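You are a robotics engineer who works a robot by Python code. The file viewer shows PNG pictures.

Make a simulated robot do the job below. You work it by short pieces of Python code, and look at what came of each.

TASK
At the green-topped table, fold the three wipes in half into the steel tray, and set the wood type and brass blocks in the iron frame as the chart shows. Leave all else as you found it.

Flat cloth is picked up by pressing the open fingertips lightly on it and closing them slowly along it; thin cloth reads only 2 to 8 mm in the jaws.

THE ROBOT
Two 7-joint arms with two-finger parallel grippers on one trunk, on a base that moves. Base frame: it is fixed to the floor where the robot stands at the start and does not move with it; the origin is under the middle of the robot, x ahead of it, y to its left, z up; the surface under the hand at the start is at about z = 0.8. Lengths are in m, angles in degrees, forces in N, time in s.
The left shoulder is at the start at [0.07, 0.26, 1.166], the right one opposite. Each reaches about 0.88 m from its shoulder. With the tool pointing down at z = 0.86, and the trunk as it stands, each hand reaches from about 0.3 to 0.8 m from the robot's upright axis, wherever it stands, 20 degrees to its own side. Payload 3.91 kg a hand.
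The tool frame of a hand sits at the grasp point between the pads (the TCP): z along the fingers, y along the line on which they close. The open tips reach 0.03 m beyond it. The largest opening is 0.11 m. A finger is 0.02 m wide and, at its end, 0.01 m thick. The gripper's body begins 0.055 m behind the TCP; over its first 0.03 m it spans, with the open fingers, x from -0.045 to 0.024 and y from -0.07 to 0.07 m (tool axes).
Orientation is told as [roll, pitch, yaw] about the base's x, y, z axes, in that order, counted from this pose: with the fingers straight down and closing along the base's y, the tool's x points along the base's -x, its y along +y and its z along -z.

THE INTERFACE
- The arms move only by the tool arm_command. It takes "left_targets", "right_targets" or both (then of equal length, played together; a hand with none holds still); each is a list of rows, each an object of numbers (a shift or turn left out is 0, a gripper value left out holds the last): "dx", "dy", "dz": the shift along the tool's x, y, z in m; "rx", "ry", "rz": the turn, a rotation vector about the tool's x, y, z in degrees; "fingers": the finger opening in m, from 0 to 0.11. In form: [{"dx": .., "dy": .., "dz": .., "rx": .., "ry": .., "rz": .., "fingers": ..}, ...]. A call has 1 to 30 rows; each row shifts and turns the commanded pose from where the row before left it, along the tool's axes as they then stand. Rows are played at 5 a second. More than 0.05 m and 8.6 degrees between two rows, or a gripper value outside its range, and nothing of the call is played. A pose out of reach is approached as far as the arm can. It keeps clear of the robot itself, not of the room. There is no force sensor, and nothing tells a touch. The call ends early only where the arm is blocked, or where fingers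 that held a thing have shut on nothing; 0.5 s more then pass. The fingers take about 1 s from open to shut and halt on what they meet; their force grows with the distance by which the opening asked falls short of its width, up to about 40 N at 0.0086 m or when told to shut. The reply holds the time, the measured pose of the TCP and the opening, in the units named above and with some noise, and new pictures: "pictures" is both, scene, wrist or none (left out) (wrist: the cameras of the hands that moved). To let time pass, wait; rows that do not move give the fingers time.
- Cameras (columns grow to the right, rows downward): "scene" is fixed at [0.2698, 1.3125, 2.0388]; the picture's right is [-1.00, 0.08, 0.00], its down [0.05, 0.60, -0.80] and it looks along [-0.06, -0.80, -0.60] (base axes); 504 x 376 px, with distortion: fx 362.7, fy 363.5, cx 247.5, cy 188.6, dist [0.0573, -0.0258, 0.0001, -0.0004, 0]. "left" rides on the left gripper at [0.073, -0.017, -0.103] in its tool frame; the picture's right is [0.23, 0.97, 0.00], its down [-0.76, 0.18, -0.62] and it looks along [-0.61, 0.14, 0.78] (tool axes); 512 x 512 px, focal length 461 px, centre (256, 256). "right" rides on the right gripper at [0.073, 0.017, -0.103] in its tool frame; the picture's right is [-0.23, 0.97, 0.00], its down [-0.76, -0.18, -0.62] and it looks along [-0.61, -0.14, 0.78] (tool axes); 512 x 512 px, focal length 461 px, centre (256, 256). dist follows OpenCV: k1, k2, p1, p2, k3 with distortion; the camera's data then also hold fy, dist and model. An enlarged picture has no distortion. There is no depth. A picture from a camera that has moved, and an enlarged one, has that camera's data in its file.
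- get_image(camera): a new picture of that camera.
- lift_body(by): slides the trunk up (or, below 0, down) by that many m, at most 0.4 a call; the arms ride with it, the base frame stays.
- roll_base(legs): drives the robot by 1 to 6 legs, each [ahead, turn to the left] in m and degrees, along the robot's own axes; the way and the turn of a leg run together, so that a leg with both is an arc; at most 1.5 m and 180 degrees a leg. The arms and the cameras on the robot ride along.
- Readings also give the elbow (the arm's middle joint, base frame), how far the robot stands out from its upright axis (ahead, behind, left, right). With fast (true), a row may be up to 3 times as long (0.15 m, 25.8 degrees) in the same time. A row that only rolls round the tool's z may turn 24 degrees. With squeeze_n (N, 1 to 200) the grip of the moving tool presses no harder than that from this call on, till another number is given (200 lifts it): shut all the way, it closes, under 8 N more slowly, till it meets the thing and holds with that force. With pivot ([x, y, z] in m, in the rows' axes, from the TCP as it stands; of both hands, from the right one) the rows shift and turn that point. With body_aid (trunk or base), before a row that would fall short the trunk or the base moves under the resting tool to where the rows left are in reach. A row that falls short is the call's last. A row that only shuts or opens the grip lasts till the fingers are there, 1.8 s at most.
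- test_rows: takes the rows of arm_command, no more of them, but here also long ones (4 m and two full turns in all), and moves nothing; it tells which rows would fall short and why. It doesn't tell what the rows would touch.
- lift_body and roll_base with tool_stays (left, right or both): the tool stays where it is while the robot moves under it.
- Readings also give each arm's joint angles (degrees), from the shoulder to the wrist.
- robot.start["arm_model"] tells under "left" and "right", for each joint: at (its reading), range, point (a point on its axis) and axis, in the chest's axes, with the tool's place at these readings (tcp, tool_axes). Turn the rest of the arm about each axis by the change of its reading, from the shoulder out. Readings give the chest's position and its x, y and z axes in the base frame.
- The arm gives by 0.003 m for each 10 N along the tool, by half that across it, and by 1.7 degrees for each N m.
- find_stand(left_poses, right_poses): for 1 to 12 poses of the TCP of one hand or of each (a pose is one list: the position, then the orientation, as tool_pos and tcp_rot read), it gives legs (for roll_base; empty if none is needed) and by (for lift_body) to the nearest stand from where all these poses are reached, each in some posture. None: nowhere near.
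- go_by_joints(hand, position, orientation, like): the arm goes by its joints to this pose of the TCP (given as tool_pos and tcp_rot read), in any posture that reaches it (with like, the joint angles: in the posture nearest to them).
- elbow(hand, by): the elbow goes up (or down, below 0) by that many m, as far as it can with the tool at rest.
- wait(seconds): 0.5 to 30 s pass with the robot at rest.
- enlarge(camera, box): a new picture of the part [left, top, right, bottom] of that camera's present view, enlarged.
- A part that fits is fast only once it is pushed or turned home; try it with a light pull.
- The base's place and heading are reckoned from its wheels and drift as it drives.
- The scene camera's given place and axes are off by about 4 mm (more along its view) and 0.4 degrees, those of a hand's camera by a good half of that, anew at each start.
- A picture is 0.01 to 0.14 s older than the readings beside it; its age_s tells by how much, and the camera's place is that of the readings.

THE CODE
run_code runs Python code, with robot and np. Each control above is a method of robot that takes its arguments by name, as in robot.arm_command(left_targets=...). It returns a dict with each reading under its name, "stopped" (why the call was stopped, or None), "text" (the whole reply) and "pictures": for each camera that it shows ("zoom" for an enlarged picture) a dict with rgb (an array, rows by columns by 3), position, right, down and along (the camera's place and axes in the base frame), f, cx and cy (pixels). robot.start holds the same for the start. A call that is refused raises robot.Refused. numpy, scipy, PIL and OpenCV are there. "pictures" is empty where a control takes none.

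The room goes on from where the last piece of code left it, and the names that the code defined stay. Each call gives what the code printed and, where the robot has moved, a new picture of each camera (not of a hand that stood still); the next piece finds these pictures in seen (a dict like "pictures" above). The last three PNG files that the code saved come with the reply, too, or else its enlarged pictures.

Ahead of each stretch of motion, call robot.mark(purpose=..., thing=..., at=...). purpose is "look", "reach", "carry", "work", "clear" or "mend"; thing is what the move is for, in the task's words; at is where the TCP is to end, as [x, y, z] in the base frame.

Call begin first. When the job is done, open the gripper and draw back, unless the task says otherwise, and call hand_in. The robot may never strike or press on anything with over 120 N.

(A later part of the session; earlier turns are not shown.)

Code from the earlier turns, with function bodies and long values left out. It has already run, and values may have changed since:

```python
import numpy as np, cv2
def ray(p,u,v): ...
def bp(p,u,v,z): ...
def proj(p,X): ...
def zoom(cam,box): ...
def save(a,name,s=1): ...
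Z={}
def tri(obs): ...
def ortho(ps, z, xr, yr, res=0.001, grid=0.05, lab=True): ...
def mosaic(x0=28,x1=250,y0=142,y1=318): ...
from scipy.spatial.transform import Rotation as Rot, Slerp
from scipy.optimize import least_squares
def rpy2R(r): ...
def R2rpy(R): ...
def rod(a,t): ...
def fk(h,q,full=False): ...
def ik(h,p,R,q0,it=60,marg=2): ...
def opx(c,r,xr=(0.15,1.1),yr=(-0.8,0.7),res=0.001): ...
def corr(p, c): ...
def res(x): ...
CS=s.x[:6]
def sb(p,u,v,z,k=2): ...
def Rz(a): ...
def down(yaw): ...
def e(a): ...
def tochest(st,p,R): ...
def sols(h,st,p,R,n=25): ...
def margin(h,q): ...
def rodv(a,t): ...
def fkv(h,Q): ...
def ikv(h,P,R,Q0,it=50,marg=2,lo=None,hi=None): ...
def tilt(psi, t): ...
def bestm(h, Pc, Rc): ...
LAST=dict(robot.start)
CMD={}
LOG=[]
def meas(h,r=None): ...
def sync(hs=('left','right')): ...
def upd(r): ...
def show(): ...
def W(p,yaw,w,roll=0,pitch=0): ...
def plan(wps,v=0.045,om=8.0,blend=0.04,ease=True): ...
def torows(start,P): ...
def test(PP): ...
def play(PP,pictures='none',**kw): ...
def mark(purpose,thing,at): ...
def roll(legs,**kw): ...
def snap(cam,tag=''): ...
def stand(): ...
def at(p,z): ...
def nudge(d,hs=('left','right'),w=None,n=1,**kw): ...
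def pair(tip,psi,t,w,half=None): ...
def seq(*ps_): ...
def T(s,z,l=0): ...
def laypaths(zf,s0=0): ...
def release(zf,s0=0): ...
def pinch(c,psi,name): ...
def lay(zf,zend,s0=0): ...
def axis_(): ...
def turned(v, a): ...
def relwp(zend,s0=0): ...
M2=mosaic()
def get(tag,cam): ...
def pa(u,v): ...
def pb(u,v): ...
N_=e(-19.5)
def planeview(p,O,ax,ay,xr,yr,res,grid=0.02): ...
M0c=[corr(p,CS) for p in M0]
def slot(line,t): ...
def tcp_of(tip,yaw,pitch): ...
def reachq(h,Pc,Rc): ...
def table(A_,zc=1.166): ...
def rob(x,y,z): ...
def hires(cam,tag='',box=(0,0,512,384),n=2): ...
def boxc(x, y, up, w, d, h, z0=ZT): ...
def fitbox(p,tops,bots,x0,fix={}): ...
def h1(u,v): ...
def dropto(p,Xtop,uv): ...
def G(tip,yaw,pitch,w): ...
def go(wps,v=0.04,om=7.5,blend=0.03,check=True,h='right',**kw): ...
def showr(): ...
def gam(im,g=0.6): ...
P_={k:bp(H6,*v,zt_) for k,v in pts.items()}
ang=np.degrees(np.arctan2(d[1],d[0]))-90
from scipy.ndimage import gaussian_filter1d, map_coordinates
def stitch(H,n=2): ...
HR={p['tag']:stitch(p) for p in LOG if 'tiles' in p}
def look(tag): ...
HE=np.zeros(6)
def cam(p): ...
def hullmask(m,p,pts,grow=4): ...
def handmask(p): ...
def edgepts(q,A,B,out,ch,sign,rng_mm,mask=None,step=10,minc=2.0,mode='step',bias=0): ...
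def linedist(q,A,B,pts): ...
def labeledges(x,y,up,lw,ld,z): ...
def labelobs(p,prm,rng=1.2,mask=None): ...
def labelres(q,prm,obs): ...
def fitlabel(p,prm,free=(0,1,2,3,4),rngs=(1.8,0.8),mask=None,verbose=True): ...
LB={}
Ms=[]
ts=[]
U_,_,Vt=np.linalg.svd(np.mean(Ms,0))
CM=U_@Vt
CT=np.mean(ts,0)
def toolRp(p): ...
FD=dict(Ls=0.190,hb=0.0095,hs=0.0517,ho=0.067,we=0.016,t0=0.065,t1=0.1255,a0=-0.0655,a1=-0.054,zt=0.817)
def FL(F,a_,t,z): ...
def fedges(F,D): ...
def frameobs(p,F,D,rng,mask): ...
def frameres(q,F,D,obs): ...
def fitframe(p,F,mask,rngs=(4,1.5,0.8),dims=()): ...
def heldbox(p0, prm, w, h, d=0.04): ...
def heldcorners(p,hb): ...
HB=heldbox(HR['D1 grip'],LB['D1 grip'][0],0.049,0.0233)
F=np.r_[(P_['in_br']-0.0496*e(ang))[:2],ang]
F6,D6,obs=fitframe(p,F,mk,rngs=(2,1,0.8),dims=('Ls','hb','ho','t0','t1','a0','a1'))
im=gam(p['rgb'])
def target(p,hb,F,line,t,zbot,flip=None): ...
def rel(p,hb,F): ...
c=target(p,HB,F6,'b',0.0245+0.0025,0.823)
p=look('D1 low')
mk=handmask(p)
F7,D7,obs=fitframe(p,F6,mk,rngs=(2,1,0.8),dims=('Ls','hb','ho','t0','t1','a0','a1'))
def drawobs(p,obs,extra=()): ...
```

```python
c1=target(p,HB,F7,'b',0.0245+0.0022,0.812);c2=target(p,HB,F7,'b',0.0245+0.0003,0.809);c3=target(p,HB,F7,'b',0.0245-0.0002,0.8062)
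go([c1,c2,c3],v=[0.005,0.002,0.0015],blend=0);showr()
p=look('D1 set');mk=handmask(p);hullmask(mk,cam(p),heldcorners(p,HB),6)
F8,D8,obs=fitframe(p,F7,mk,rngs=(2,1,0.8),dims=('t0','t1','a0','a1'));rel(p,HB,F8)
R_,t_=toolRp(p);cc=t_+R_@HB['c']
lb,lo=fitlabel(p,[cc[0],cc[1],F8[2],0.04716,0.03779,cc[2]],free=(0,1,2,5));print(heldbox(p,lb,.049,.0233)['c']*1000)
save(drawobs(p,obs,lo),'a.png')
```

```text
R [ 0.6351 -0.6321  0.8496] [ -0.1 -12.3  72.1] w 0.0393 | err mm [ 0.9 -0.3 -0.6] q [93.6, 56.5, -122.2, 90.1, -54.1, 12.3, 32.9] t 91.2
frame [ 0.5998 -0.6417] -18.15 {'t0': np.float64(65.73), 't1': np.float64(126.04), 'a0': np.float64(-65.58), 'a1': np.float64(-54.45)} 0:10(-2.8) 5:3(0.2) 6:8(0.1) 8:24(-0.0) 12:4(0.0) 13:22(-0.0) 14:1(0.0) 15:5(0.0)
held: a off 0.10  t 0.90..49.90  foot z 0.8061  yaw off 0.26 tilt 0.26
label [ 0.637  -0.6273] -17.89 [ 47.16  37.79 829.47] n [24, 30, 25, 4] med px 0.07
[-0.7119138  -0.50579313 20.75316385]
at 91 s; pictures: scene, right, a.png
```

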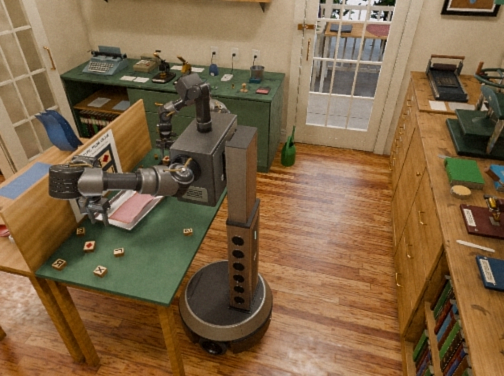

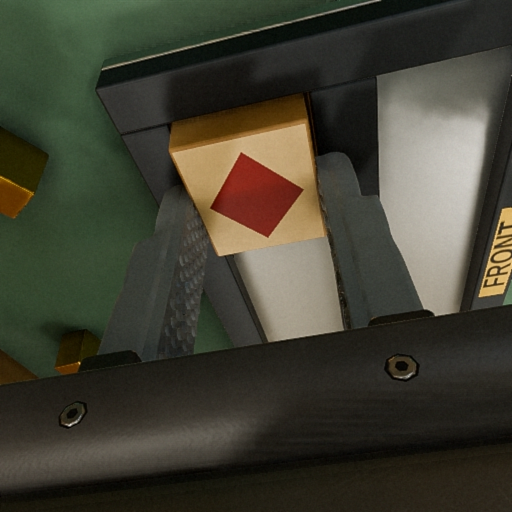

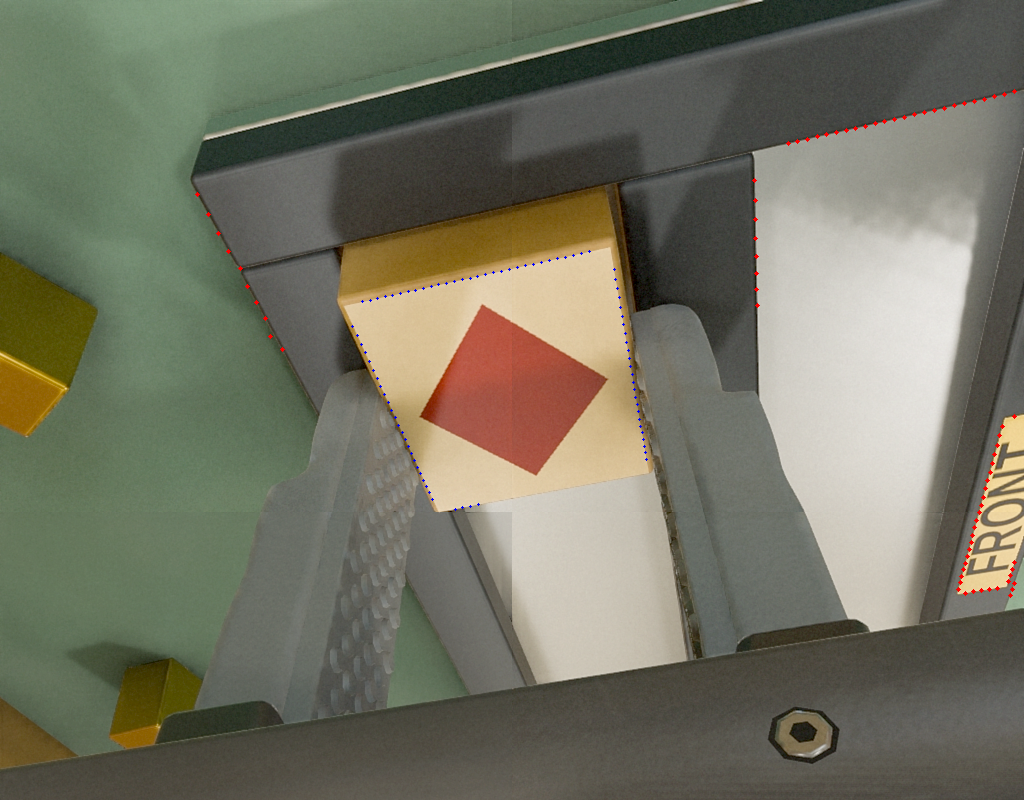

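```python
def campose(p,F,obs):
    """camera pose against the frame from its edges: shift of the frame (a,t,z) and yaw"""
    q=cam(p);D=dict(FD)
    def f(v):
        D['zt']=v[3];return frameres(q,v[:3],D,obs)
    s=least_squares(f,np.r_[F,FD['zt']],x_scale=[.001,.001,1,.001],loss='cauchy',f_scale=0.5)
    R,t=toolRp(p);d=t-np.r_[s.x[:2],s.x[3]]
    print('tool vs frame: a %.2f t %.2f z %.2f (zt %.4f)'%(d@e(s.x[2])*1000,d@e(s.x[2]+90)*1000,d[2]*1000,s.x[3]))
campose(p,F8,obs)
nudge(-0.0005*e(F8[2]+90)+[0,0,-0.0015],hs=['right']);showr()
p=look('D1 set2');mk=handmask(p);hullmask(mk,cam(p),heldcorners(p,HB),6)
F9,D9,obs=fitframe(p,F8,mk,rngs=(1,0.8),dims=('t0','t1','a0','a1'));rel(p,HB,F9);campose(p,F9,obs)
R_,t_=toolRp(p);cc=t_+R_@HB['c']
lb,lo=fitlabel(p,[cc[0],cc[1],F8[2],0.04716,0.03779,cc[2]],free=(0,1,2,5));print(heldbox(p,lb,.049,.0233)['c']*1000)
z1=zoom('right',[140,90,226,176]);z2=zoom('right',[260,70,346,156]);save(gam(np.hstack([z1['rgb'],z2['rgb']])),'a.png')
```

```text
tool vs frame: a 30.28 t 20.07 z 32.51 (zt 0.8171)
R [ 0.635  -0.6322  0.8495] [ -0.1 -12.3  72.1] w 0.0393 | err mm [0.9 0.1 0.8] q [93.6, 56.5, -122.2, 90.0, -54.0, 12.4, 32.8] t 91.6
frame [ 0.5999 -0.6417] -18.14 {'t0': np.float64(65.84), 't1': np.float64(126.27), 'a0': np.float64(-65.61), 'a1': np.float64(-54.45)} 0:11(-2.8) 5:4(0.1) 6:8(0.2) 8:24(0.0) 12:4(0.0) 13:22(-0.0) 14:1(-0.0) 15:5(0.0)
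held: a off 0.12  t 0.80..49.80  foot z 0.8061  yaw off 0.24 tilt 0.32
tool vs frame: a 30.26 t 20.06 z 32.37 (zt 0.8172)
label [ 0.637  -0.6274] -17.91 [ 47.16  37.79 829.49] n [24, 30, 25, 4] med px 0.09
[-0.71054751 -0.50473913 20.74506177]
at 92 s; pictures: scene, a.png
```

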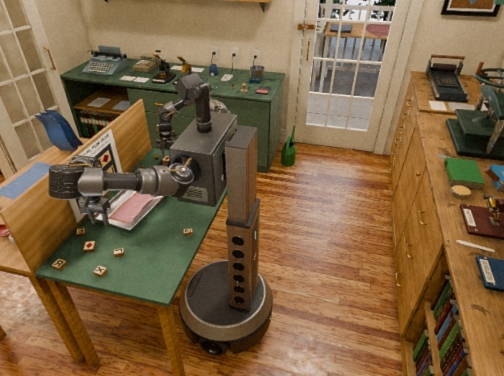

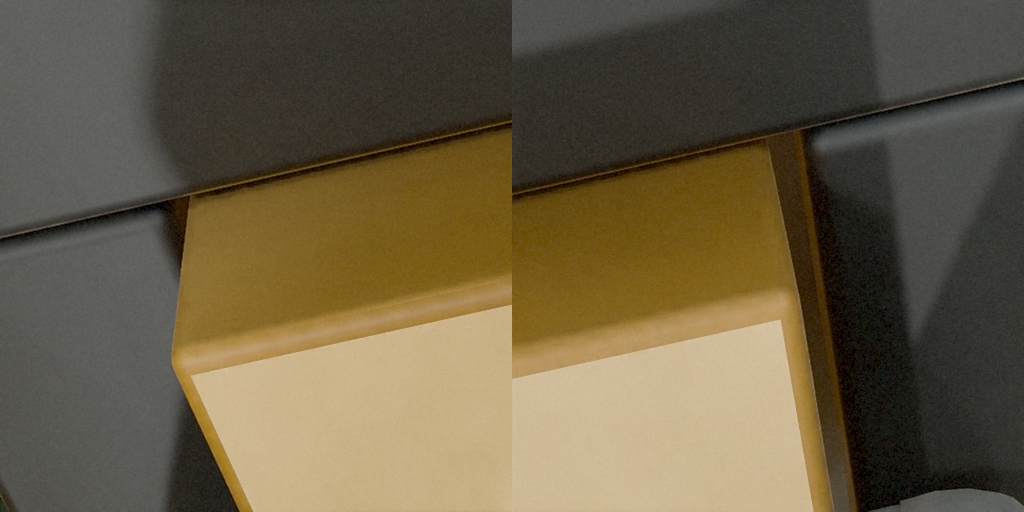

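```python
ZF=0.806
def letgo(w=0.049,up=0.045):
    a=CMD['right'].copy();a[6]=w;a[2]+=0.001
    play({'right':np.array([a])})
    b=a.copy();b[2]+=up;return b
Lc=snap('left','left blocks')
lz=dict(zoom('left',[340,0,512,250]));save(lz['rgb'],'b.png',2);print(lz['rgb'].shape)
S1=robot.get_image(camera='scene')['pictures']['scene']
q=corr(Z['b'],CS);z3=corr(zoom('scene',[100,90,184,153]),CS)
def onplane(p,u,v,n,dd): d=ray(p,u,v);return p['position']+d*(dd-p['position']@n)/(d@n)
print('board top',onplane(q,200/2,280/2,N_,0.979),onplane(q,0,425/2,N_,0.979))
mark('clear','diamond block',CMD['right']+np.r_[0,0,0.045,0,0,0,0])
b=letgo();go([b],v=0.02);showr()
p=look('D1 done');mk=handmask(p)
hullmask(mk,cam(p),boxc(*FL(F9,0.0307,0.0253,0)[:2],F9[2],0.049,0.04,0.0233,ZF),6)
F10,_,obs=fitframe(p,F9,mk,rngs=(1.5,0.8),dims=('t0','t1','a0','a1'))
def placed(p,F,name,line,t,lw,free=(0,1,2,3,4),mask=None,h=0.0233):
    c=FL(F,0.0307*(1 if line=='b' else -1),t,0)
    lb,lo=fitlabel(p,[c[0],c[1],F[2],lw,0.038,ZF+h],free=free,mask=mask,verbose=False)
    d=np.r_[lb[:2]-F[:2],0];print(name,'a %.2f t %.2f (%.2f..%.2f) yaw %.2f label %.2f x %.2f z %.4f'%(d@e(F[2])*1000,d@e(F[2]+90)*1000,(d@e(F[2]+90)-lb[3]/2)*1000-1,(d@e(F[2]+90)+lb[3]/2)*1000+1,lb[2]-F[2],lb[3]*1000,lb[4]*1000,lb[5]),[len(o) for o in lo])
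    return lb,lo
lb,lo=placed(p,F10,'D1','b',0.0253,0.0472)
save(drawobs(p,obs,lo),'a.png')
```

```text
(512, 512, 3)
board top [ 1.01247745 -0.07368556  1.13610369] [1.05753699 0.05355866 1.14451643]
R [ 0.6341 -0.633   0.8936] [ -0.1 -12.3  72.1] w 0.0492 | err mm [ 0.  -0.7 -1.1] q [100.6, 57.9, -123.6, 93.5, -58.1, 14.3, 34.6] t 93.3
frame [ 0.5998 -0.6415] -18.14 {'t0': np.float64(65.6), 't1': np.float64(125.86), 'a0': np.float64(-65.49), 'a1': np.float64(-54.39)} 0:19(-1.1) 5:41(-0.0) 6:14(0.0) 8:3(0.2) 11:10(0.2) 12:22(0.0) 13:20(0.0) 14:5(0.0) 15:3(0.0)
D1 a 30.94 t 25.07 (0.62..49.52) yaw 0.25 label 46.90 x 37.91 z 0.8293 [23, 24, 24, 20]
at 93 s; pictures: scene, right, b.png, a.png
```

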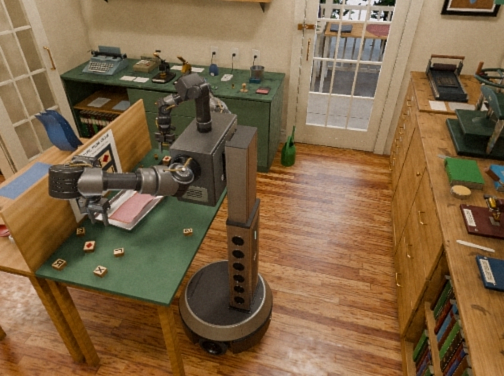

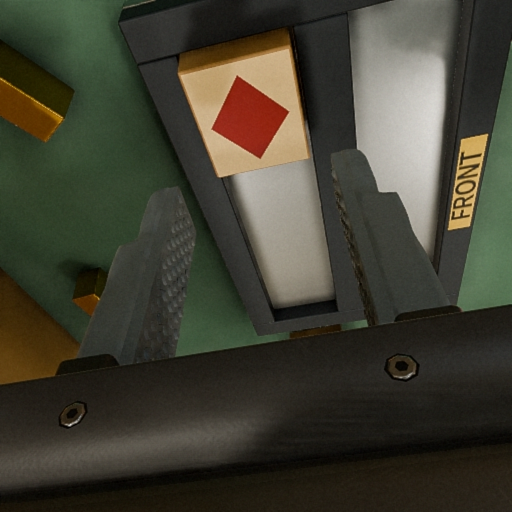

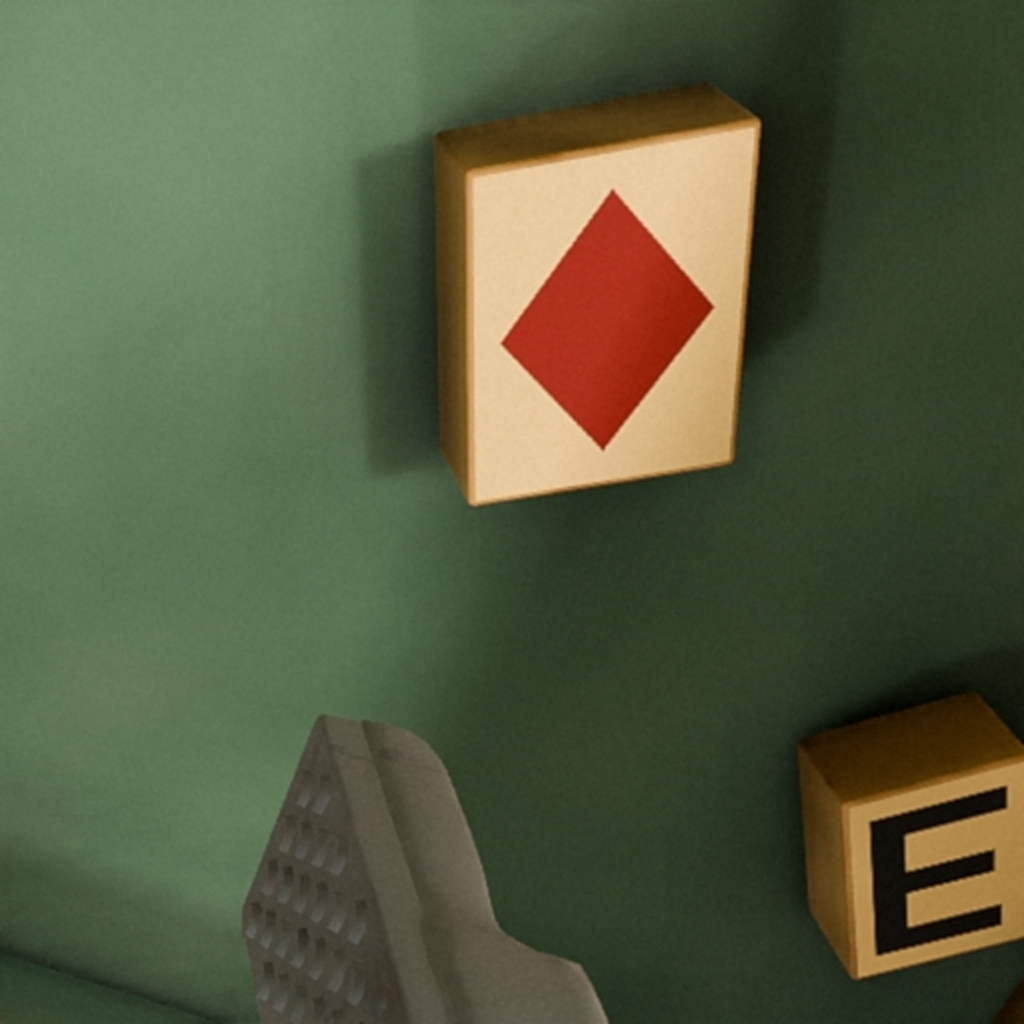

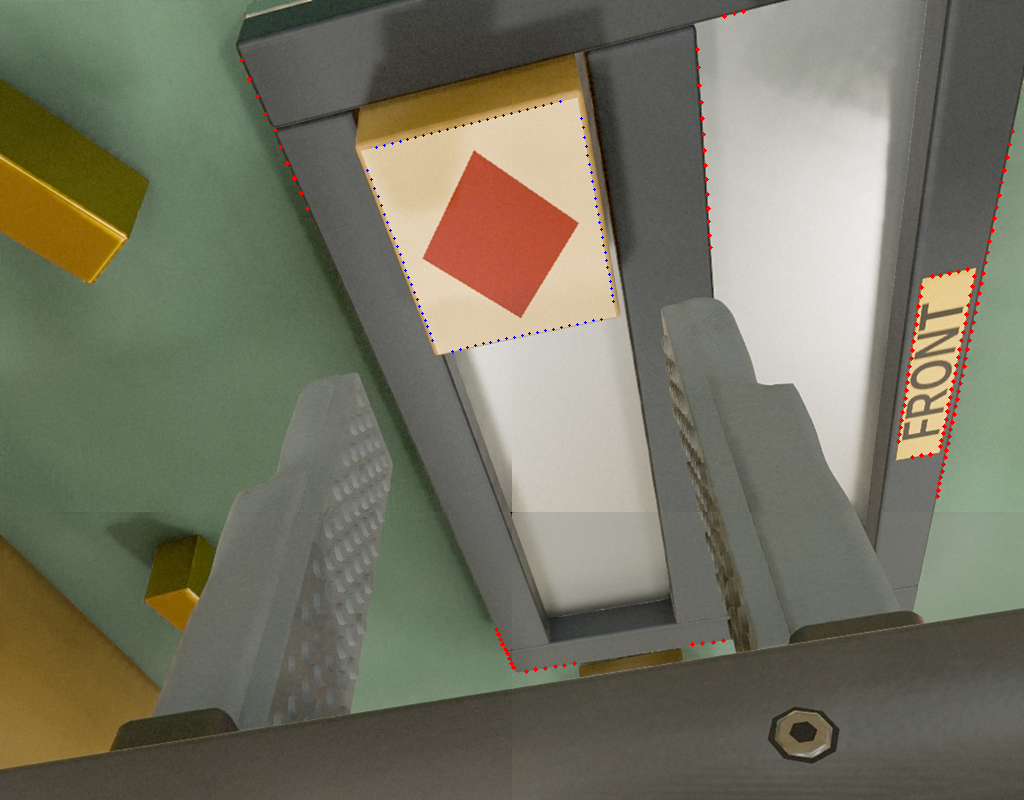

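```python
def lzp(u,v): return ((u+.5)/2,(v+.5)/2)
bD2=fitbox(lz,[lzp(468,172),lzp(762,120),lzp(735,464),lzp(472,507)],[lzp(435,133),lzp(710,84)],[0,0,4,.049,.04,.0233])
x0=np.array([0.987,-0.02,192,.0315,.04,.0233])
obs_=np.array([lzp(848,803),lzp(857,979),lzp(797,745),lzp(975,694),lzp(812,918)])
uv=proj(lz,boxc(*x0));idx=[np.argmin(np.linalg.norm(uv[:4]-o,axis=1)) for o in obs_[:2]]+[4+np.argmin(np.linalg.norm(uv[4:]-o,axis=1)) for o in obs_[2:]]
s=least_squares(lambda v:(proj(lz,boxc(*v,.04,.0233))[idx]-obs_).ravel(),x0[:4],x_scale=[.001,.001,1,.001]);bE=s.x;print(bE,s.fun.round(1),idx)
print('E u',bE[:2]@N_[:2],'board by left camera',[round(bp(Lc,u,v,0.8)@N_,4) for u,v in[(450,325),(480,285),(510,246)]])
UB=0.985
def handpts(v):
    R=rpy2R(v[3:6]);w=max(v[6],0.04)
    P=[[x,y,z] for x in(-.024,.024) for y in(-.057,.057) for z in(-.058,-.106)]
    P+=[[-.045,y,z] for y in(-.035,.035) for z in(-.06,-.11)]
    P+=[[x,y,z] for x in(.068,.102) for y in(-.003,.04) for z in(-.10,-.135)]
    P+=[[x,s*(w/2+y),z] for s in(1,-1) for x in(-.011,.011) for y,z in((.011,.03),(.016,.01),(.021,-.055))]
    return v[:3]+np.array(P)@R.T
def clearance(v,st,q0):
    pc_,Rc=tochest(st,v[:3],rpy2R(v[3:6]));q,er=ik('right',pc_,Rc,q0)
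    pts=fk('right',q,True)[2]@Rz(st[2]).T+[st[0],st[1],st[3]]
    out=[UB-(handpts(v)@N_).max()]+[UB-pts[i]@N_-r if pts[i][2]-r<1.15 else 9 for i,r in((5,.064),(4,.065),(3,.07))]
    return np.round(out,3),q.round(0),round(er,4)
gE=G([bE[0],bE[1],0.8233-0.0055],bE[2]-90,30,0.054)
for hd in(30,35,40,45):
    st=(*stand()[:2],hd,stand()[3]);print(hd,clearance(gE,st,[100,0,-115,80,-65,0,80]))
```

```text
box [0.9123 0.0811 3.9608 0.0489 0.0396 0.0229] rms px 0.28
[ 9.83700754e-01 -2.05543013e-02  1.95114393e+02  3.87159625e-02] [-8.6  6.8 -3.3  2.9 -6.1  2.3 20.6 -7.9 -2.8 -2.2] [np.int64(1), np.int64(0), np.int64(5), np.int64(6), np.int64(4)]
E u 0.9341383126166979 board by left camera [np.float64(0.9802), np.float64(0.9809), np.float64(0.9821)]
30 (array([0.014, 0.049, 0.091, 0.127]), array([  88.,    1., -139.,   48.,  -78.,   17.,   62.]), np.float64(0.0002))
35 (array([0.014, 0.049, 0.085, 0.094]), array([  90.,   11., -135.,   59.,  -79.,   12.,   68.]), np.float64(0.0001))
40 (array([0.014, 0.049, 0.081, 0.07 ]), array([  91.,   19., -134.,   68.,  -79.,    8.,   73.]), np.float64(0.0))
45 (array([0.014, 0.049, 0.077, 0.049]), array([  92.,   28., -133.,   76.,  -79.,    6.,   77.]), np.float64(0.0))
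at 93 s; pictures: none, as the robot has not moved
```

```python
x0=np.array([0.984,-0.02,-78,.0315,.04,.0233])
uv=proj(lz,boxc(*x0));idx=[np.argmin(np.linalg.norm(uv[:4]-o,axis=1)) for o in obs_[:2]]+[4+np.argmin(np.linalg.norm(uv[4:]-o,axis=1)) for o in obs_[2:]]
s=least_squares(lambda v:(proj(lz,boxc(*v,.04,.0233))[idx]-obs_).ravel(),x0[:4],x_scale=[.001,.001,1,.001]);bE=s.x;print(bE,s.fun.round(1),bE[:2]@N_[:2])
UB=0.981
gE=G([bE[0],bE[1],0.815],bE[2]+90,-18,0.056)
for hd in(10,15,20,25):
    st=(*stand()[:2],hd,stand()[3]);print(hd,clearance(gE,st,[100,0,-115,80,-65,0,130]),clearance(gE+np.r_[-0.02,0,0.06,0,0,0,0],st,[100,0,-115,80,-65,0,130]))
```

```text
[ 9.80891926e-01 -2.16788288e-02 -7.72789076e+01  3.02817465e-02] [-0.8  2.2 -0.3  2.8  1.3 -2.1 -0.2 -0.7  0.  -2.3] 0.9318659694445198
10 (array([0.018, 0.043, 0.051, 0.083]), array([  86.,    4., -115.,   64.,  -57.,   -8.,  149.]), np.float64(0.0)) (array([0.037, 0.062, 0.07 , 9.   ]), array([  93.,    7., -111.,   75.,  -63.,   -8.,  156.]), np.float64(0.0))
15 (array([0.018, 0.043, 0.047, 0.058]), array([  87.,   12., -114.,   72.,  -57.,  -11.,  154.]), np.float64(0.0001)) (array([0.037, 0.062, 0.067, 9.   ]), array([  93.,   14., -112.,   82.,  -64.,  -11.,  161.]), np.float64(0.0001))
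20 (array([0.018, 0.043, 0.043, 0.036]), array([  88.,   20., -115.,   79.,  -58.,  -14.,  157.]), np.float64(0.0)) (array([0.037, 0.062, 0.064, 9.   ]), array([  94.,   21., -112.,   89.,  -64.,  -13.,  165.]), np.float64(0.0))
25 (array([0.018, 0.043, 0.04 , 0.016]), array([  88.,   27., -115.,   86.,  -58.,  -17.,  161.]), np.float64(0.0)) (array([0.037, 0.062, 0.062, 9.   ]), array([  95.,   29., -113.,   95.,  -65.,  -15.,  168.]), np.float64(0.0001))
at 93 s; pictures: none, as the robot has not moved
```

```python
def swing(v,hd,first=(),v_=0.04):
    """bring the hand to the pose from which a base turn to heading hd ends at v, then turn"""
    turn=hd-stand()[2]
    go(list(first)+[turned(v,-turn)],v=v_,blend=0.03)
    r=roll([[0,float(turn)]]);showr();print('base',np.round(stand(),4))
pre=G([bE[0]-0.10,bE[1],0.885],26,-14,0.056)
print(clearance(pre,(*stand()[:2],12,stand()[3]),[100,0,-115,80,-65,0,130]))
mark('reach','E block',gE)
swing(pre,12)
p=look('E pre');save(p['rgb'][:800],'a.png')
```

```text
(array([0.101, 0.117, 0.117, 9.   ]), array([  95.,   13., -110.,   95.,  -65.,  -10.,  158.]), np.float64(0.0))
R [ 0.8755 -0.0218  0.9135] [  0.1 -14.   26.5] w 0.0552 | err mm [0. 0. 0.] q [93.3, 13.8, -106.0, 95.1, -69.0, -11.1, 156.5] t 98.3
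base [ 0.3101 -0.0575 12.4157  1.2232]
at 98 s; pictures: scene, right, left, a.png
```

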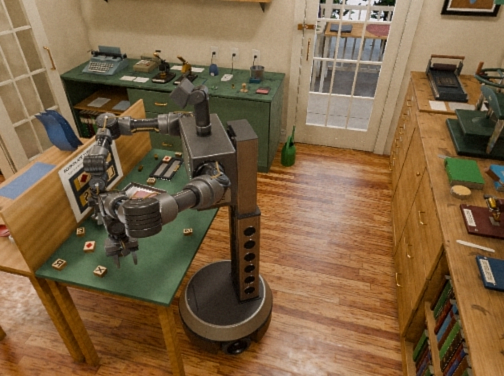

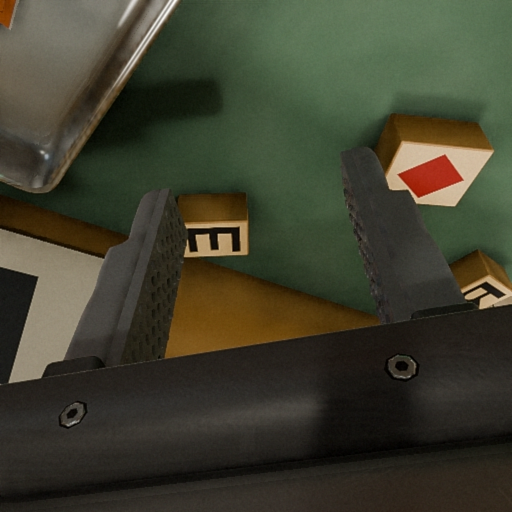

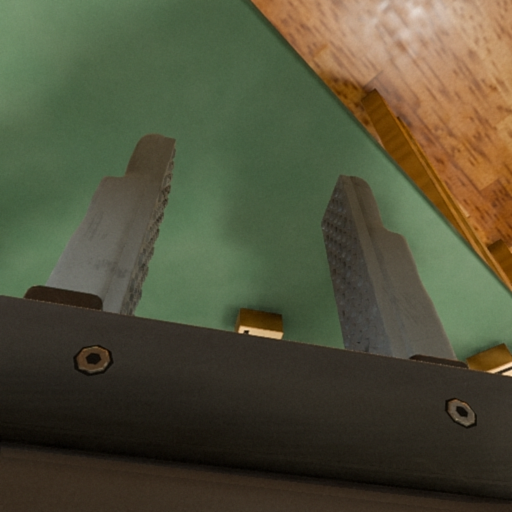

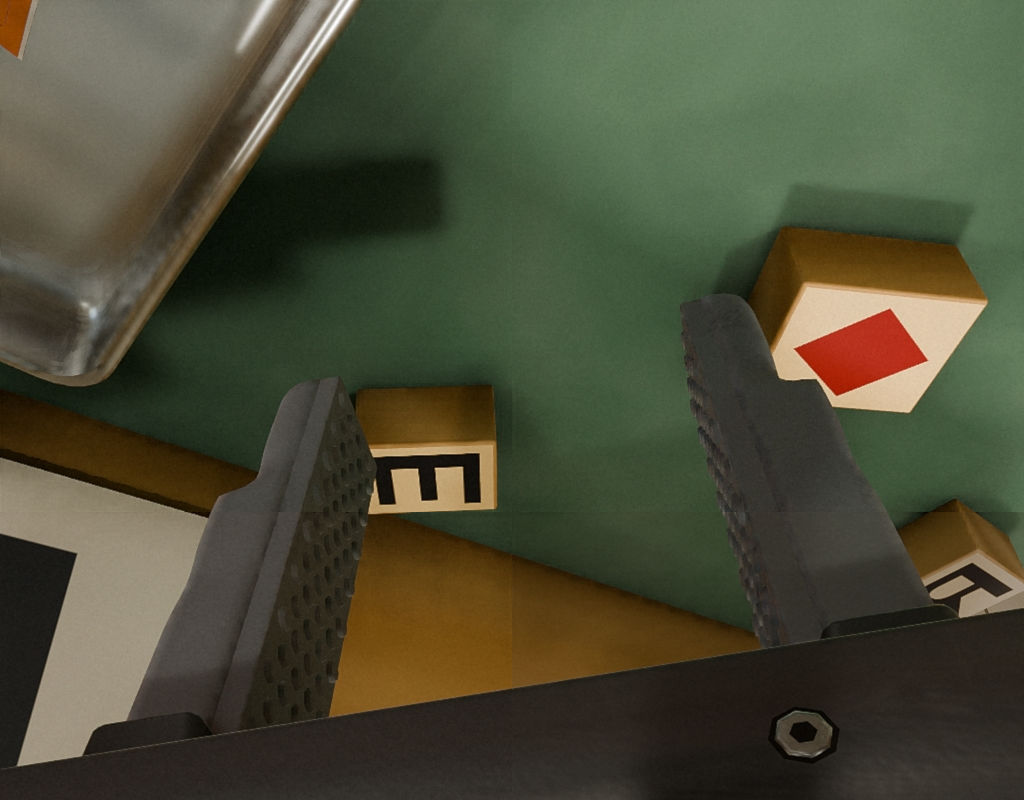

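```python
b=fitbox(cam(p),[(497,441),(497,510)],[(493,385),(357,390)],[0,0,-77,.031,.04,.0233],fix=dict(d=0.04,h=0.0233)) if False else None
def fitcorners(p,x0,tops,bots,w=None,h=0.0233,z0=0.8):
    q=cam(p);obs_=np.array(list(tops)+list(bots),float);x0=np.array(x0,float)
    uv=proj(q,boxc(*x0,.04,h,z0));idx=[np.argmin(np.linalg.norm(uv[:4]-o,axis=1)) for o in tops]+[4+np.argmin(np.linalg.norm(uv[4:]-o,axis=1)) for o in bots]
    s=least_squares(lambda v:(proj(q,boxc(*v,.04,h,z0))[idx]-obs_).ravel(),x0,x_scale=[.001,.001,1,.001]);print('corners',s.x.round(4),s.fun.round(1));return s.x
bE=fitcorners(p,bE,[(497,441),(497,510)],[(493,385),(357,390)])
lb,lo=fitlabel(p,[bE[0],bE[1],bE[2],bE[3]-0.002,0.038,0.8233],free=(0,1,2,3),mask=handmask(p))
UB=np.mean([bp(p,u,v,0.8)@N_ for u,v in[(0,390),(255,472),(520,558),(750,635)]]);print('board',UB,lb[:2]@N_[:2])
gE=G([lb[0],lb[1],0.815],lb[2]+90,-18,0.056);print(clearance(gE,stand(),LAST['right_joint angles']))
def approach(g,back=0.03,v=0.035,first=()):
    hv=g.copy();hv[:3]-=back*rpy2R(g[3:6])[:,2]
    go(list(first)+[hv,g],v=[v]*(len(first)+1)+[0.012],blend=[0.03]*len(first)+[0.012,0]);showr()
def grip(name,lb,w=None,h=0.0233):
    nudge(np.zeros(3),hs=['right'],w=0.0,squeeze_n=15);showr()
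    p=look(name+' grip');R,t=toolRp(p)
    lb2,lo=fitlabel(p,lb,rngs=(2.0,0.8))
    hb=heldbox(p,lb2,w or lb2[3]*0.038/lb2[4]+0.002,h);print('in hand',(hb['c']*1000).round(2),'w %.2f'%(hb['w']*1000))
    save(drawobs(p,[],lo),'a.png');return hb,lb2
if clearance(gE,stand(),LAST['right_joint angles'])[0][0]>0.012:
    approach(gE);HB,lbE=grip('E',lb)
```

```text
corners [ 9.86800e-01 -1.47000e-02 -7.63413e+01  3.06000e-02] [-0.3  1.9  0.8 -0.  -0.  -1.  -0.4 -0.7]
label [ 0.9866 -0.015 ] -76.77 [ 29.24  38.   823.3 ] n [0, 13, 7, 13] med px 0.10
board 0.9828902157956583 0.9349876058525882
(array([0.016, 0.041, 0.046, 0.074]), array([  85.,    7., -110.,   65.,  -60.,  -11.,  148.]), np.float64(0.0001))
R [ 0.9772 -0.0171  0.8435] [ -0.2 -18.2  13.2] w 0.0552 | err mm [-0.4 -0.  -0. ] q [85.2, 7.3, -110.3, 64.8, -59.5, -11.2, 147.8] t 100.0
R [ 0.9771 -0.0171  0.8439] [ -0.2 -18.2  13.3] w 0.0393 | err mm [-0.5 -0.   0.4] q [85.2, 7.3, -110.3, 64.8, -59.6, -11.2, 147.7] t 102.0
label [ 0.9863 -0.0159] -76.74 [ 29.14  37.99 823.3 ] n [10, 28, 13, 20] med px 0.04
in hand [-2.09 -0.6  22.42] w 31.15
at 102 s; pictures: scene, right, a.png
```

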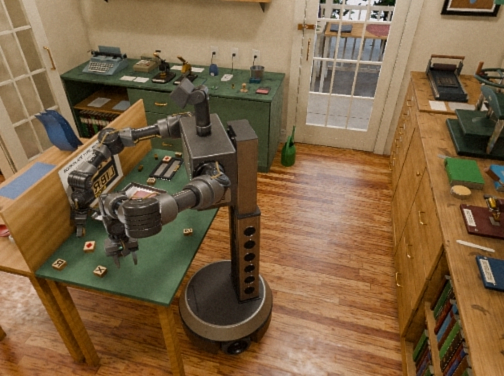

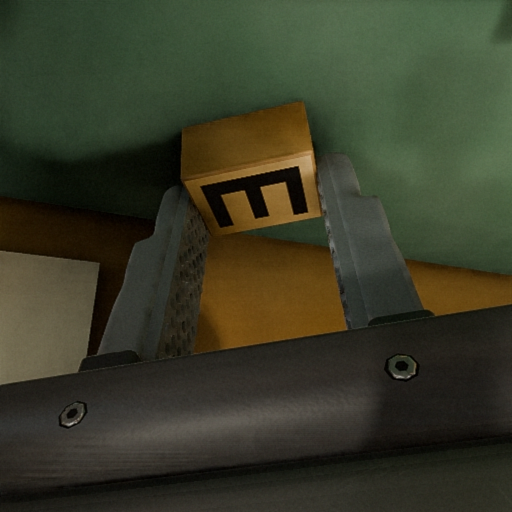

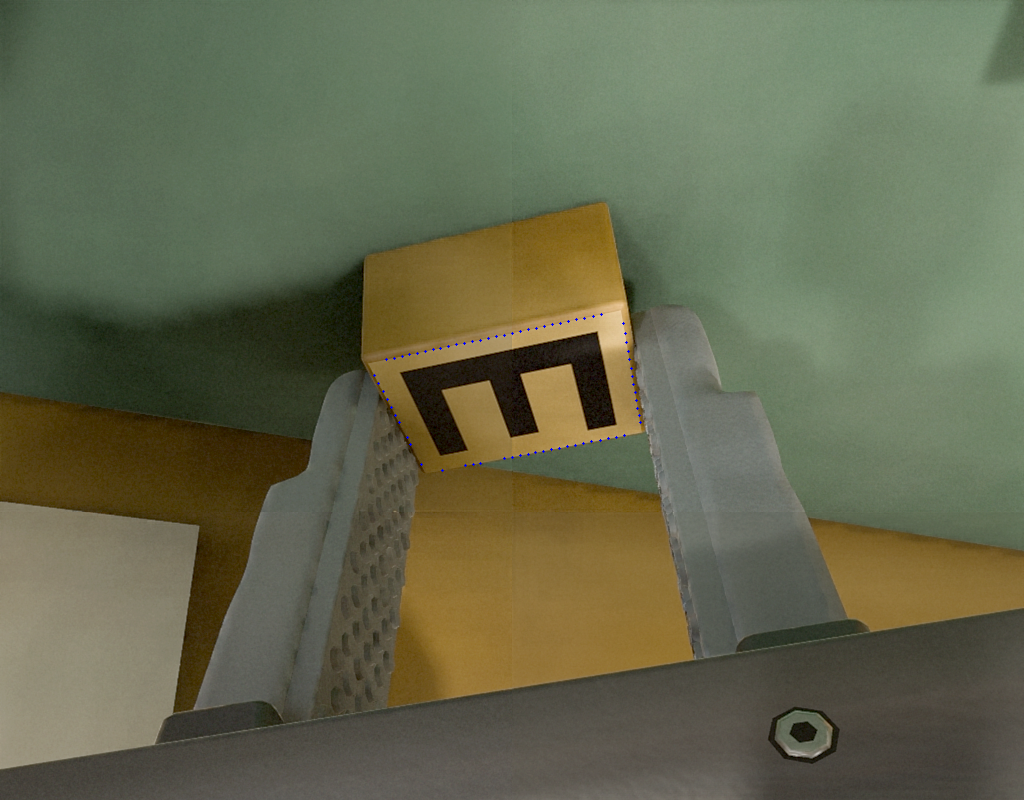

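```python
TPOS={'D1':(0.0251,0.049)}
FW=F10.copy()
def slotpose(hb,F,line,t,zbot,flip=False):
    """tool pose (by the readings) that holds the block level over the line"""
    ac=(FD['hb']+FD['hs'])/2*(1 if line=='b' else -1)
    Rb=Rz(F[2]+(180 if flip else 0));R=Rb@hb['R'].T
    r=R2rpy(R);v=np.r_[FL(F,ac,t,zbot+hb['h'])-R@hb['c'],r,0.0];v[5]%=360
    return v
def measure(tag,hb,F,others=(),rngs=(5,2,0.8)):
    p=look(tag);mk=handmask(p)
    if hb is not None: hullmask(mk,cam(p),heldcorners(p,hb),6)
    for n,(line,t,w,h) in PL.items(): hullmask(mk,cam(p),boxc(*FL(F,0.0307*(1 if line=='b' else -1),t,0)[:2],F[2],w+0.003,0.043,h,ZF),6)
    F2,_,obs=fitframe(p,F,mk,rngs=rngs)
    mk=handmask(p)
    if hb is not None: hullmask(mk,cam(p),heldcorners(p,hb),4);rel(p,hb,F2)
    ex=[];out={}
    for n in others:
        line,t,w,h=PL[n];lb,lo=placed(p,F2,n,line,t,w-0.002,free=(0,1,2),mask=mk);ex+=lo;out[n]=(np.r_[lb[:2]-F2[:2],0]@e(F2[2]+90))
    save(drawobs(p,obs,ex),'a.png')
    return p,F2,out
PL={'D1':('b',0.0251,0.049,0.0233)}
tE=0.0496+HB['w']/2
hv=slotpose(HB,FW,'b',tE+0.004,0.842);print(hv)
mark('carry','E block',slotpose(HB,FW,'b',tE,ZF))
c=CMD['right'].copy();c[:3]+=[-0.014,0,0.04];c2=c.copy();c2[:3]+=[-0.085,-0.02,0.02];c2[5]+=15
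go([c,c2],v=[0.02,0.035],blend=0.025)
roll([[0,-24.5]]);showr()
mid=hv.copy();mid[2]+=0.012;mid[:2]+=0.03*e(FW[2]+90)[:2]
go([mid,hv],v=[0.04,0.02],blend=0.03);showr()
p,FW,o=measure('E over',HB,FW+[0.003,0.004,0],['D1'],rngs=(7,3,0.8))
```

```text
[  0.64707854  -0.59363561   0.88594723  -0.20375069 -18.19142971
  71.85896995   0.        ]
R [ 0.834  -0.2763  0.9033] [ -0.1 -18.2   3.5] w 0.0393 | err mm [0. 0. 0.] q [91.8, 17.3, -106.8, 99.5, -66.1, -17.5, 154.7] t 106.2
R [ 0.6468 -0.594   0.8861] [ -0.3 -18.1  71.6] w 0.0393 | err mm [-0.3 -0.4  0.2] q [95.9, 70.2, -116.7, 101.5, -57.7, 12.2, 37.5] t 108.9
frame [ 0.6012 -0.6401] -17.9 {} 1:2(1.2) 5:63(0.1) 6:27(0.8) 11:10(-0.5) 12:22(-0.4) 13:29(-0.4) 14:6(0.4) 15:5(-0.5)
held: a off -0.68  t 51.23..82.38  foot z 0.8424  yaw off -0.52 tilt 0.15
D1 a 31.24 t 24.69 (0.19..49.19) yaw 0.19 label 47.00 x 38.00 z 0.8293 [25, 0, 16, 25]
at 109 s; pictures: scene, right, left, a.png
```

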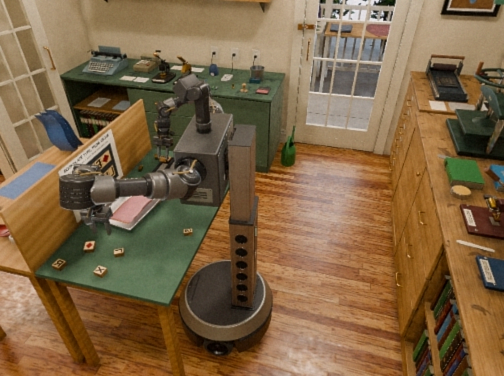

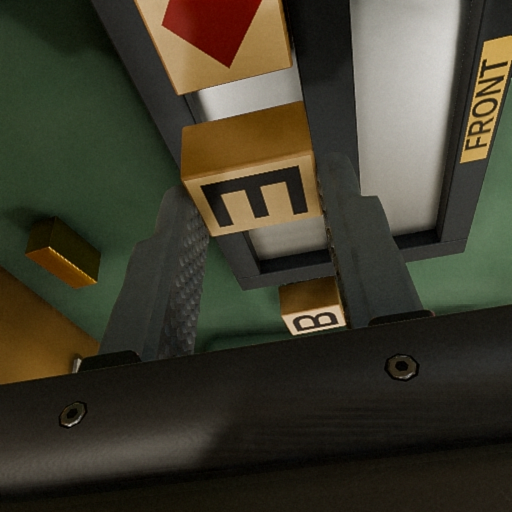

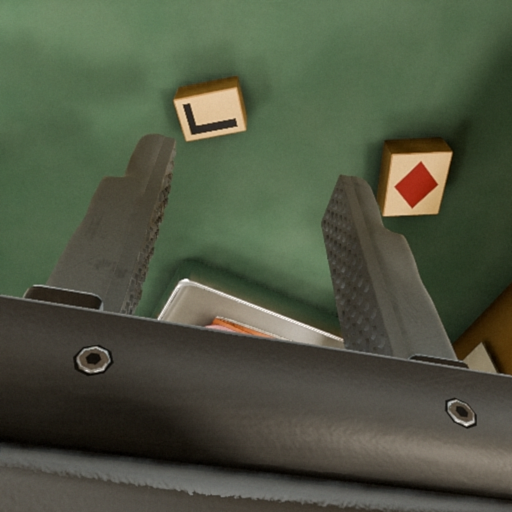

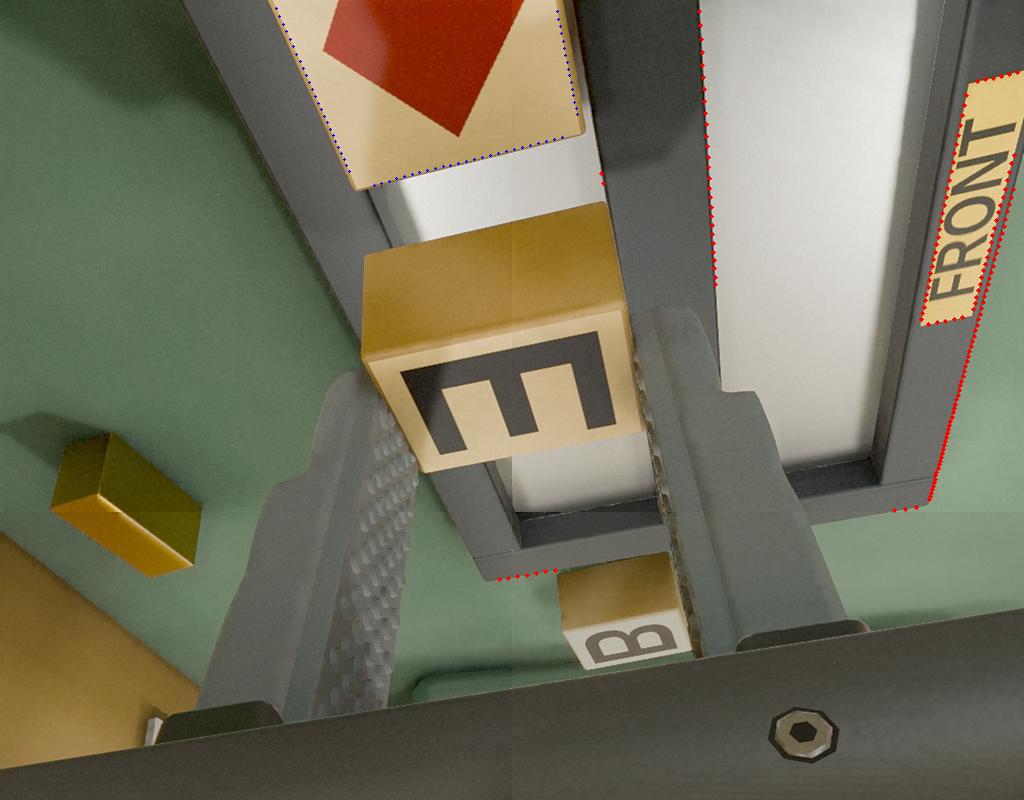

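```python
def setdown(p,hb,F,line,tr,gap=0.0022,over=0.0003):
    t=tr+hb['w']/2
    wp=[target(p,hb,F,line,t+gap,0.828),target(p,hb,F,line,t+gap,0.8088),target(p,hb,F,line,t-over,0.8074),target(p,hb,F,line,t-over,0.8054)]
    go(wp,v=[0.012,0.006,0.0015,0.002],blend=0);showr()
def inhand(p,hb,F):
    R_,t_=toolRp(p);cc=t_+R_@hb['c'];Rb=R_@hb['R'];up=np.degrees(np.arctan2(Rb[1,0],Rb[0,0]))
    lb,lo=fitlabel(p,[cc[0],cc[1],up,hb['w']-0.002,0.038,cc[2]],free=(0,1,2,3,4),verbose=False)
    print('shift in hand mm',((heldbox(p,lb,0,0)['c']-hb['c'])*1000).round(2),(lb[3:5]*1000).round(2),round(lb[2]-up,2))
inhand(p,HB,FW)
setdown(p,HB,FW,'b',o['D1']+0.0245)
p,FW,o=measure('E set',HB,FW,['D1'],rngs=(2,0.8));inhand(p,HB,FW)
```

```text
shift in hand mm [ 0.18 -0.02 -0.06] [29.13 38.  ] 0.13
R [ 0.6468 -0.5961  0.8501] [ -0.3 -18.2  72.6] w 0.0393 | err mm [-0.3  0.   1.1] q [90.5, 68.4, -117.4, 97.9, -52.8, 11.6, 34.4] t 111.0
frame [ 0.6009 -0.6399] -17.92 {} 0:19(-0.4) 5:33(0.0) 6:21(0.4) 13:19(-1.1) 15:5(0.0)
held: a off -0.04  t 49.15..80.30  foot z 0.8064  yaw off 0.49 tilt 0.15
D1 a 31.14 t 24.19 (-0.31..48.69) yaw -0.09 label 47.00 x 38.00 z 0.8293 [36, 15, 22, 0]
shift in hand mm [ 0.19 -0.02 -0.06] [29.15 38.  ] 0.12
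at 111 s; pictures: scene, right, a.png
```

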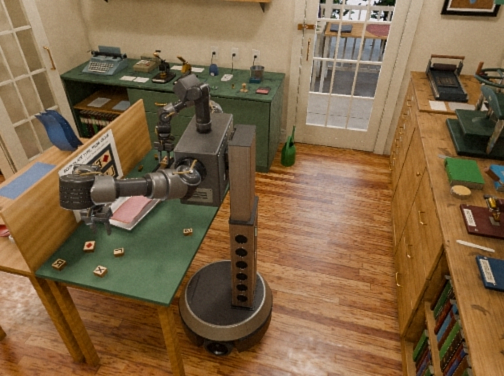

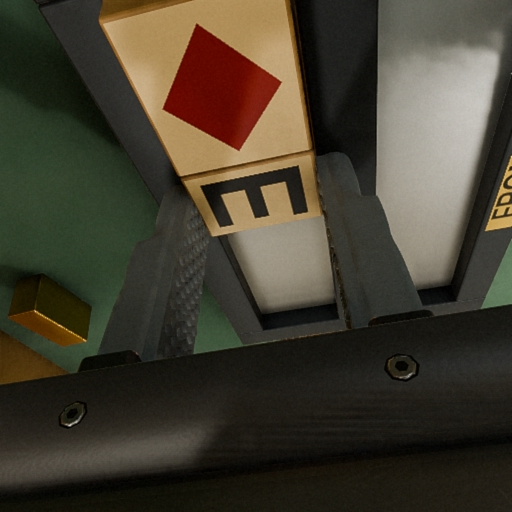

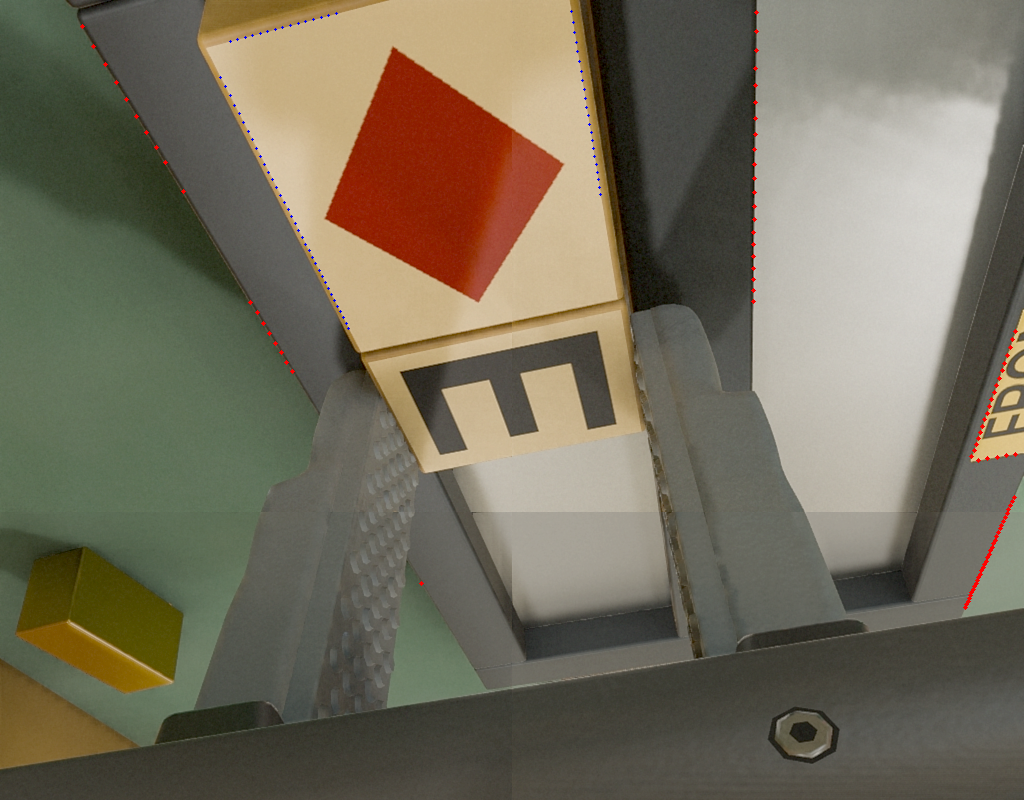

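```python
PL['E']=('b',0.0648,HB['w'],0.0233)
M2c=[corr(p_,CS) for p_ in M2]
def topview(ps_,c,up,half=0.035,z=0.8233,res=0.0002): return planeview(ps_,np.r_[c[:2],z],-e(up+90),e(up),(-half,half),(-half,half),res,0.01)
ims=[topview(M2c,(0.826,0.228),0),topview(M2c,(1.011,0.174),0),topview(M2c,(0.467,0.018),0),topview(M2c,(0.77,0.125),0)]
ims2=[topview(get('hang','left'),(0.826,0.228),0),topview(get('hang','right'),(0.826,0.228),0),topview(M0c,(0.475,-0.315),0),topview(M0c,(0.567,-0.70),0)]
save(np.vstack([np.hstack(ims),np.hstack(ims2)]),'a.png')
```

```text
at 111 s; pictures: a.png
```

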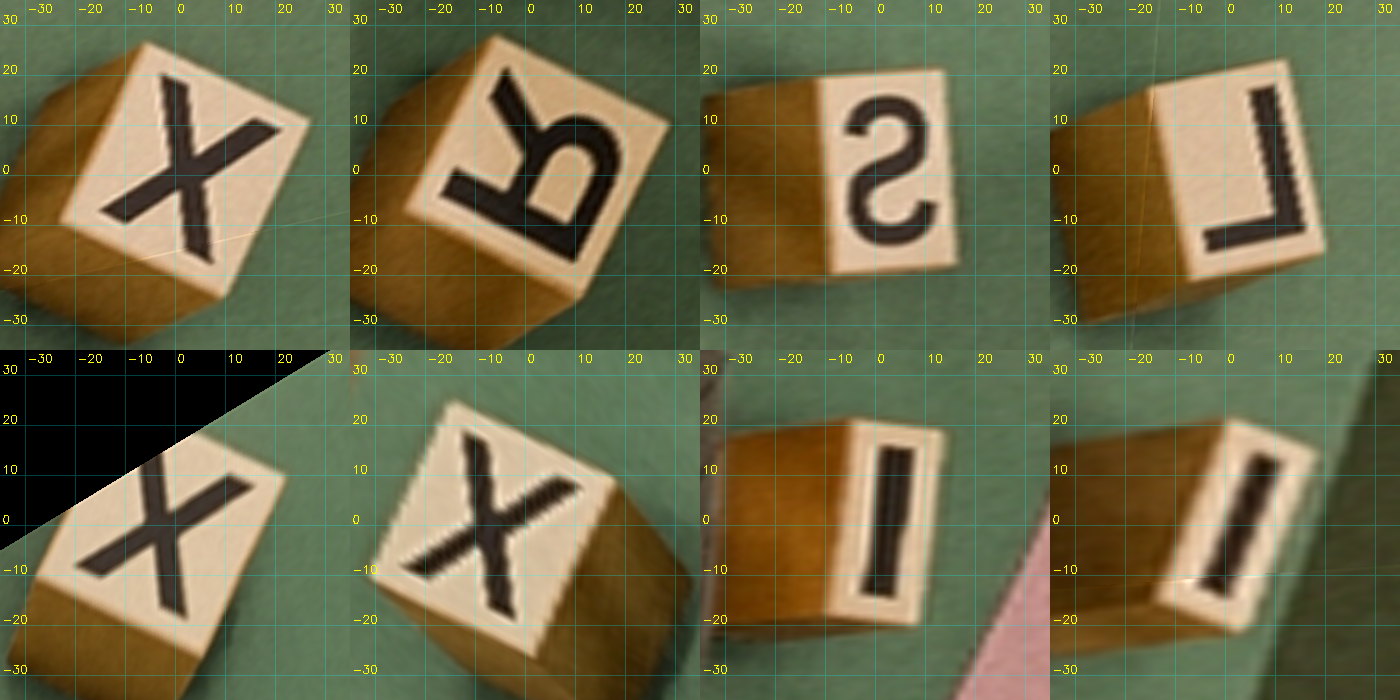

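```python
def radial(xy,r):
    A_=axis_()[:2];d=np.array(xy[:2])-A_;return A_+d/np.linalg.norm(d)*r
mark('clear','E block',CMD['right']+np.r_[0,0,0.045,0,0,0,0])
b=letgo()
pre=G([*radial((0.83,0.234),0.555),0.88],64.5,0,0.056)
turn=29-stand()[2];pt=turned(pre,-turn);print(pt,clearance(pt,stand(),[100,0,-115,80,-65,0,130]))
mark('reach','X block',[0.83,0.234,0.844])
swing(pre,29,first=[b])
p=look('X pre');save(p['rgb'][:800],'a.png')
```

```text
[ 0.8521884  -0.17361685  0.91        0.          0.         23.15514071
  0.056     ] (array([0.065, 0.058, 0.074, 9.   ]), array([  96.,   -6., -113.,   71.,  -69.,   13.,  132.]), np.float64(0.0001))
R [0.7928 0.2161 0.9097] [-0.1  0.  64.9] w 0.0552 | err mm [0. 0. 0.] q [95.8, -5.5, -113.4, 71.0, -69.1, 12.9, 132.1] t 117.4
base [ 0.3102 -0.057  29.3028  1.224 ]
at 117 s; pictures: scene, right, left, a.png
```

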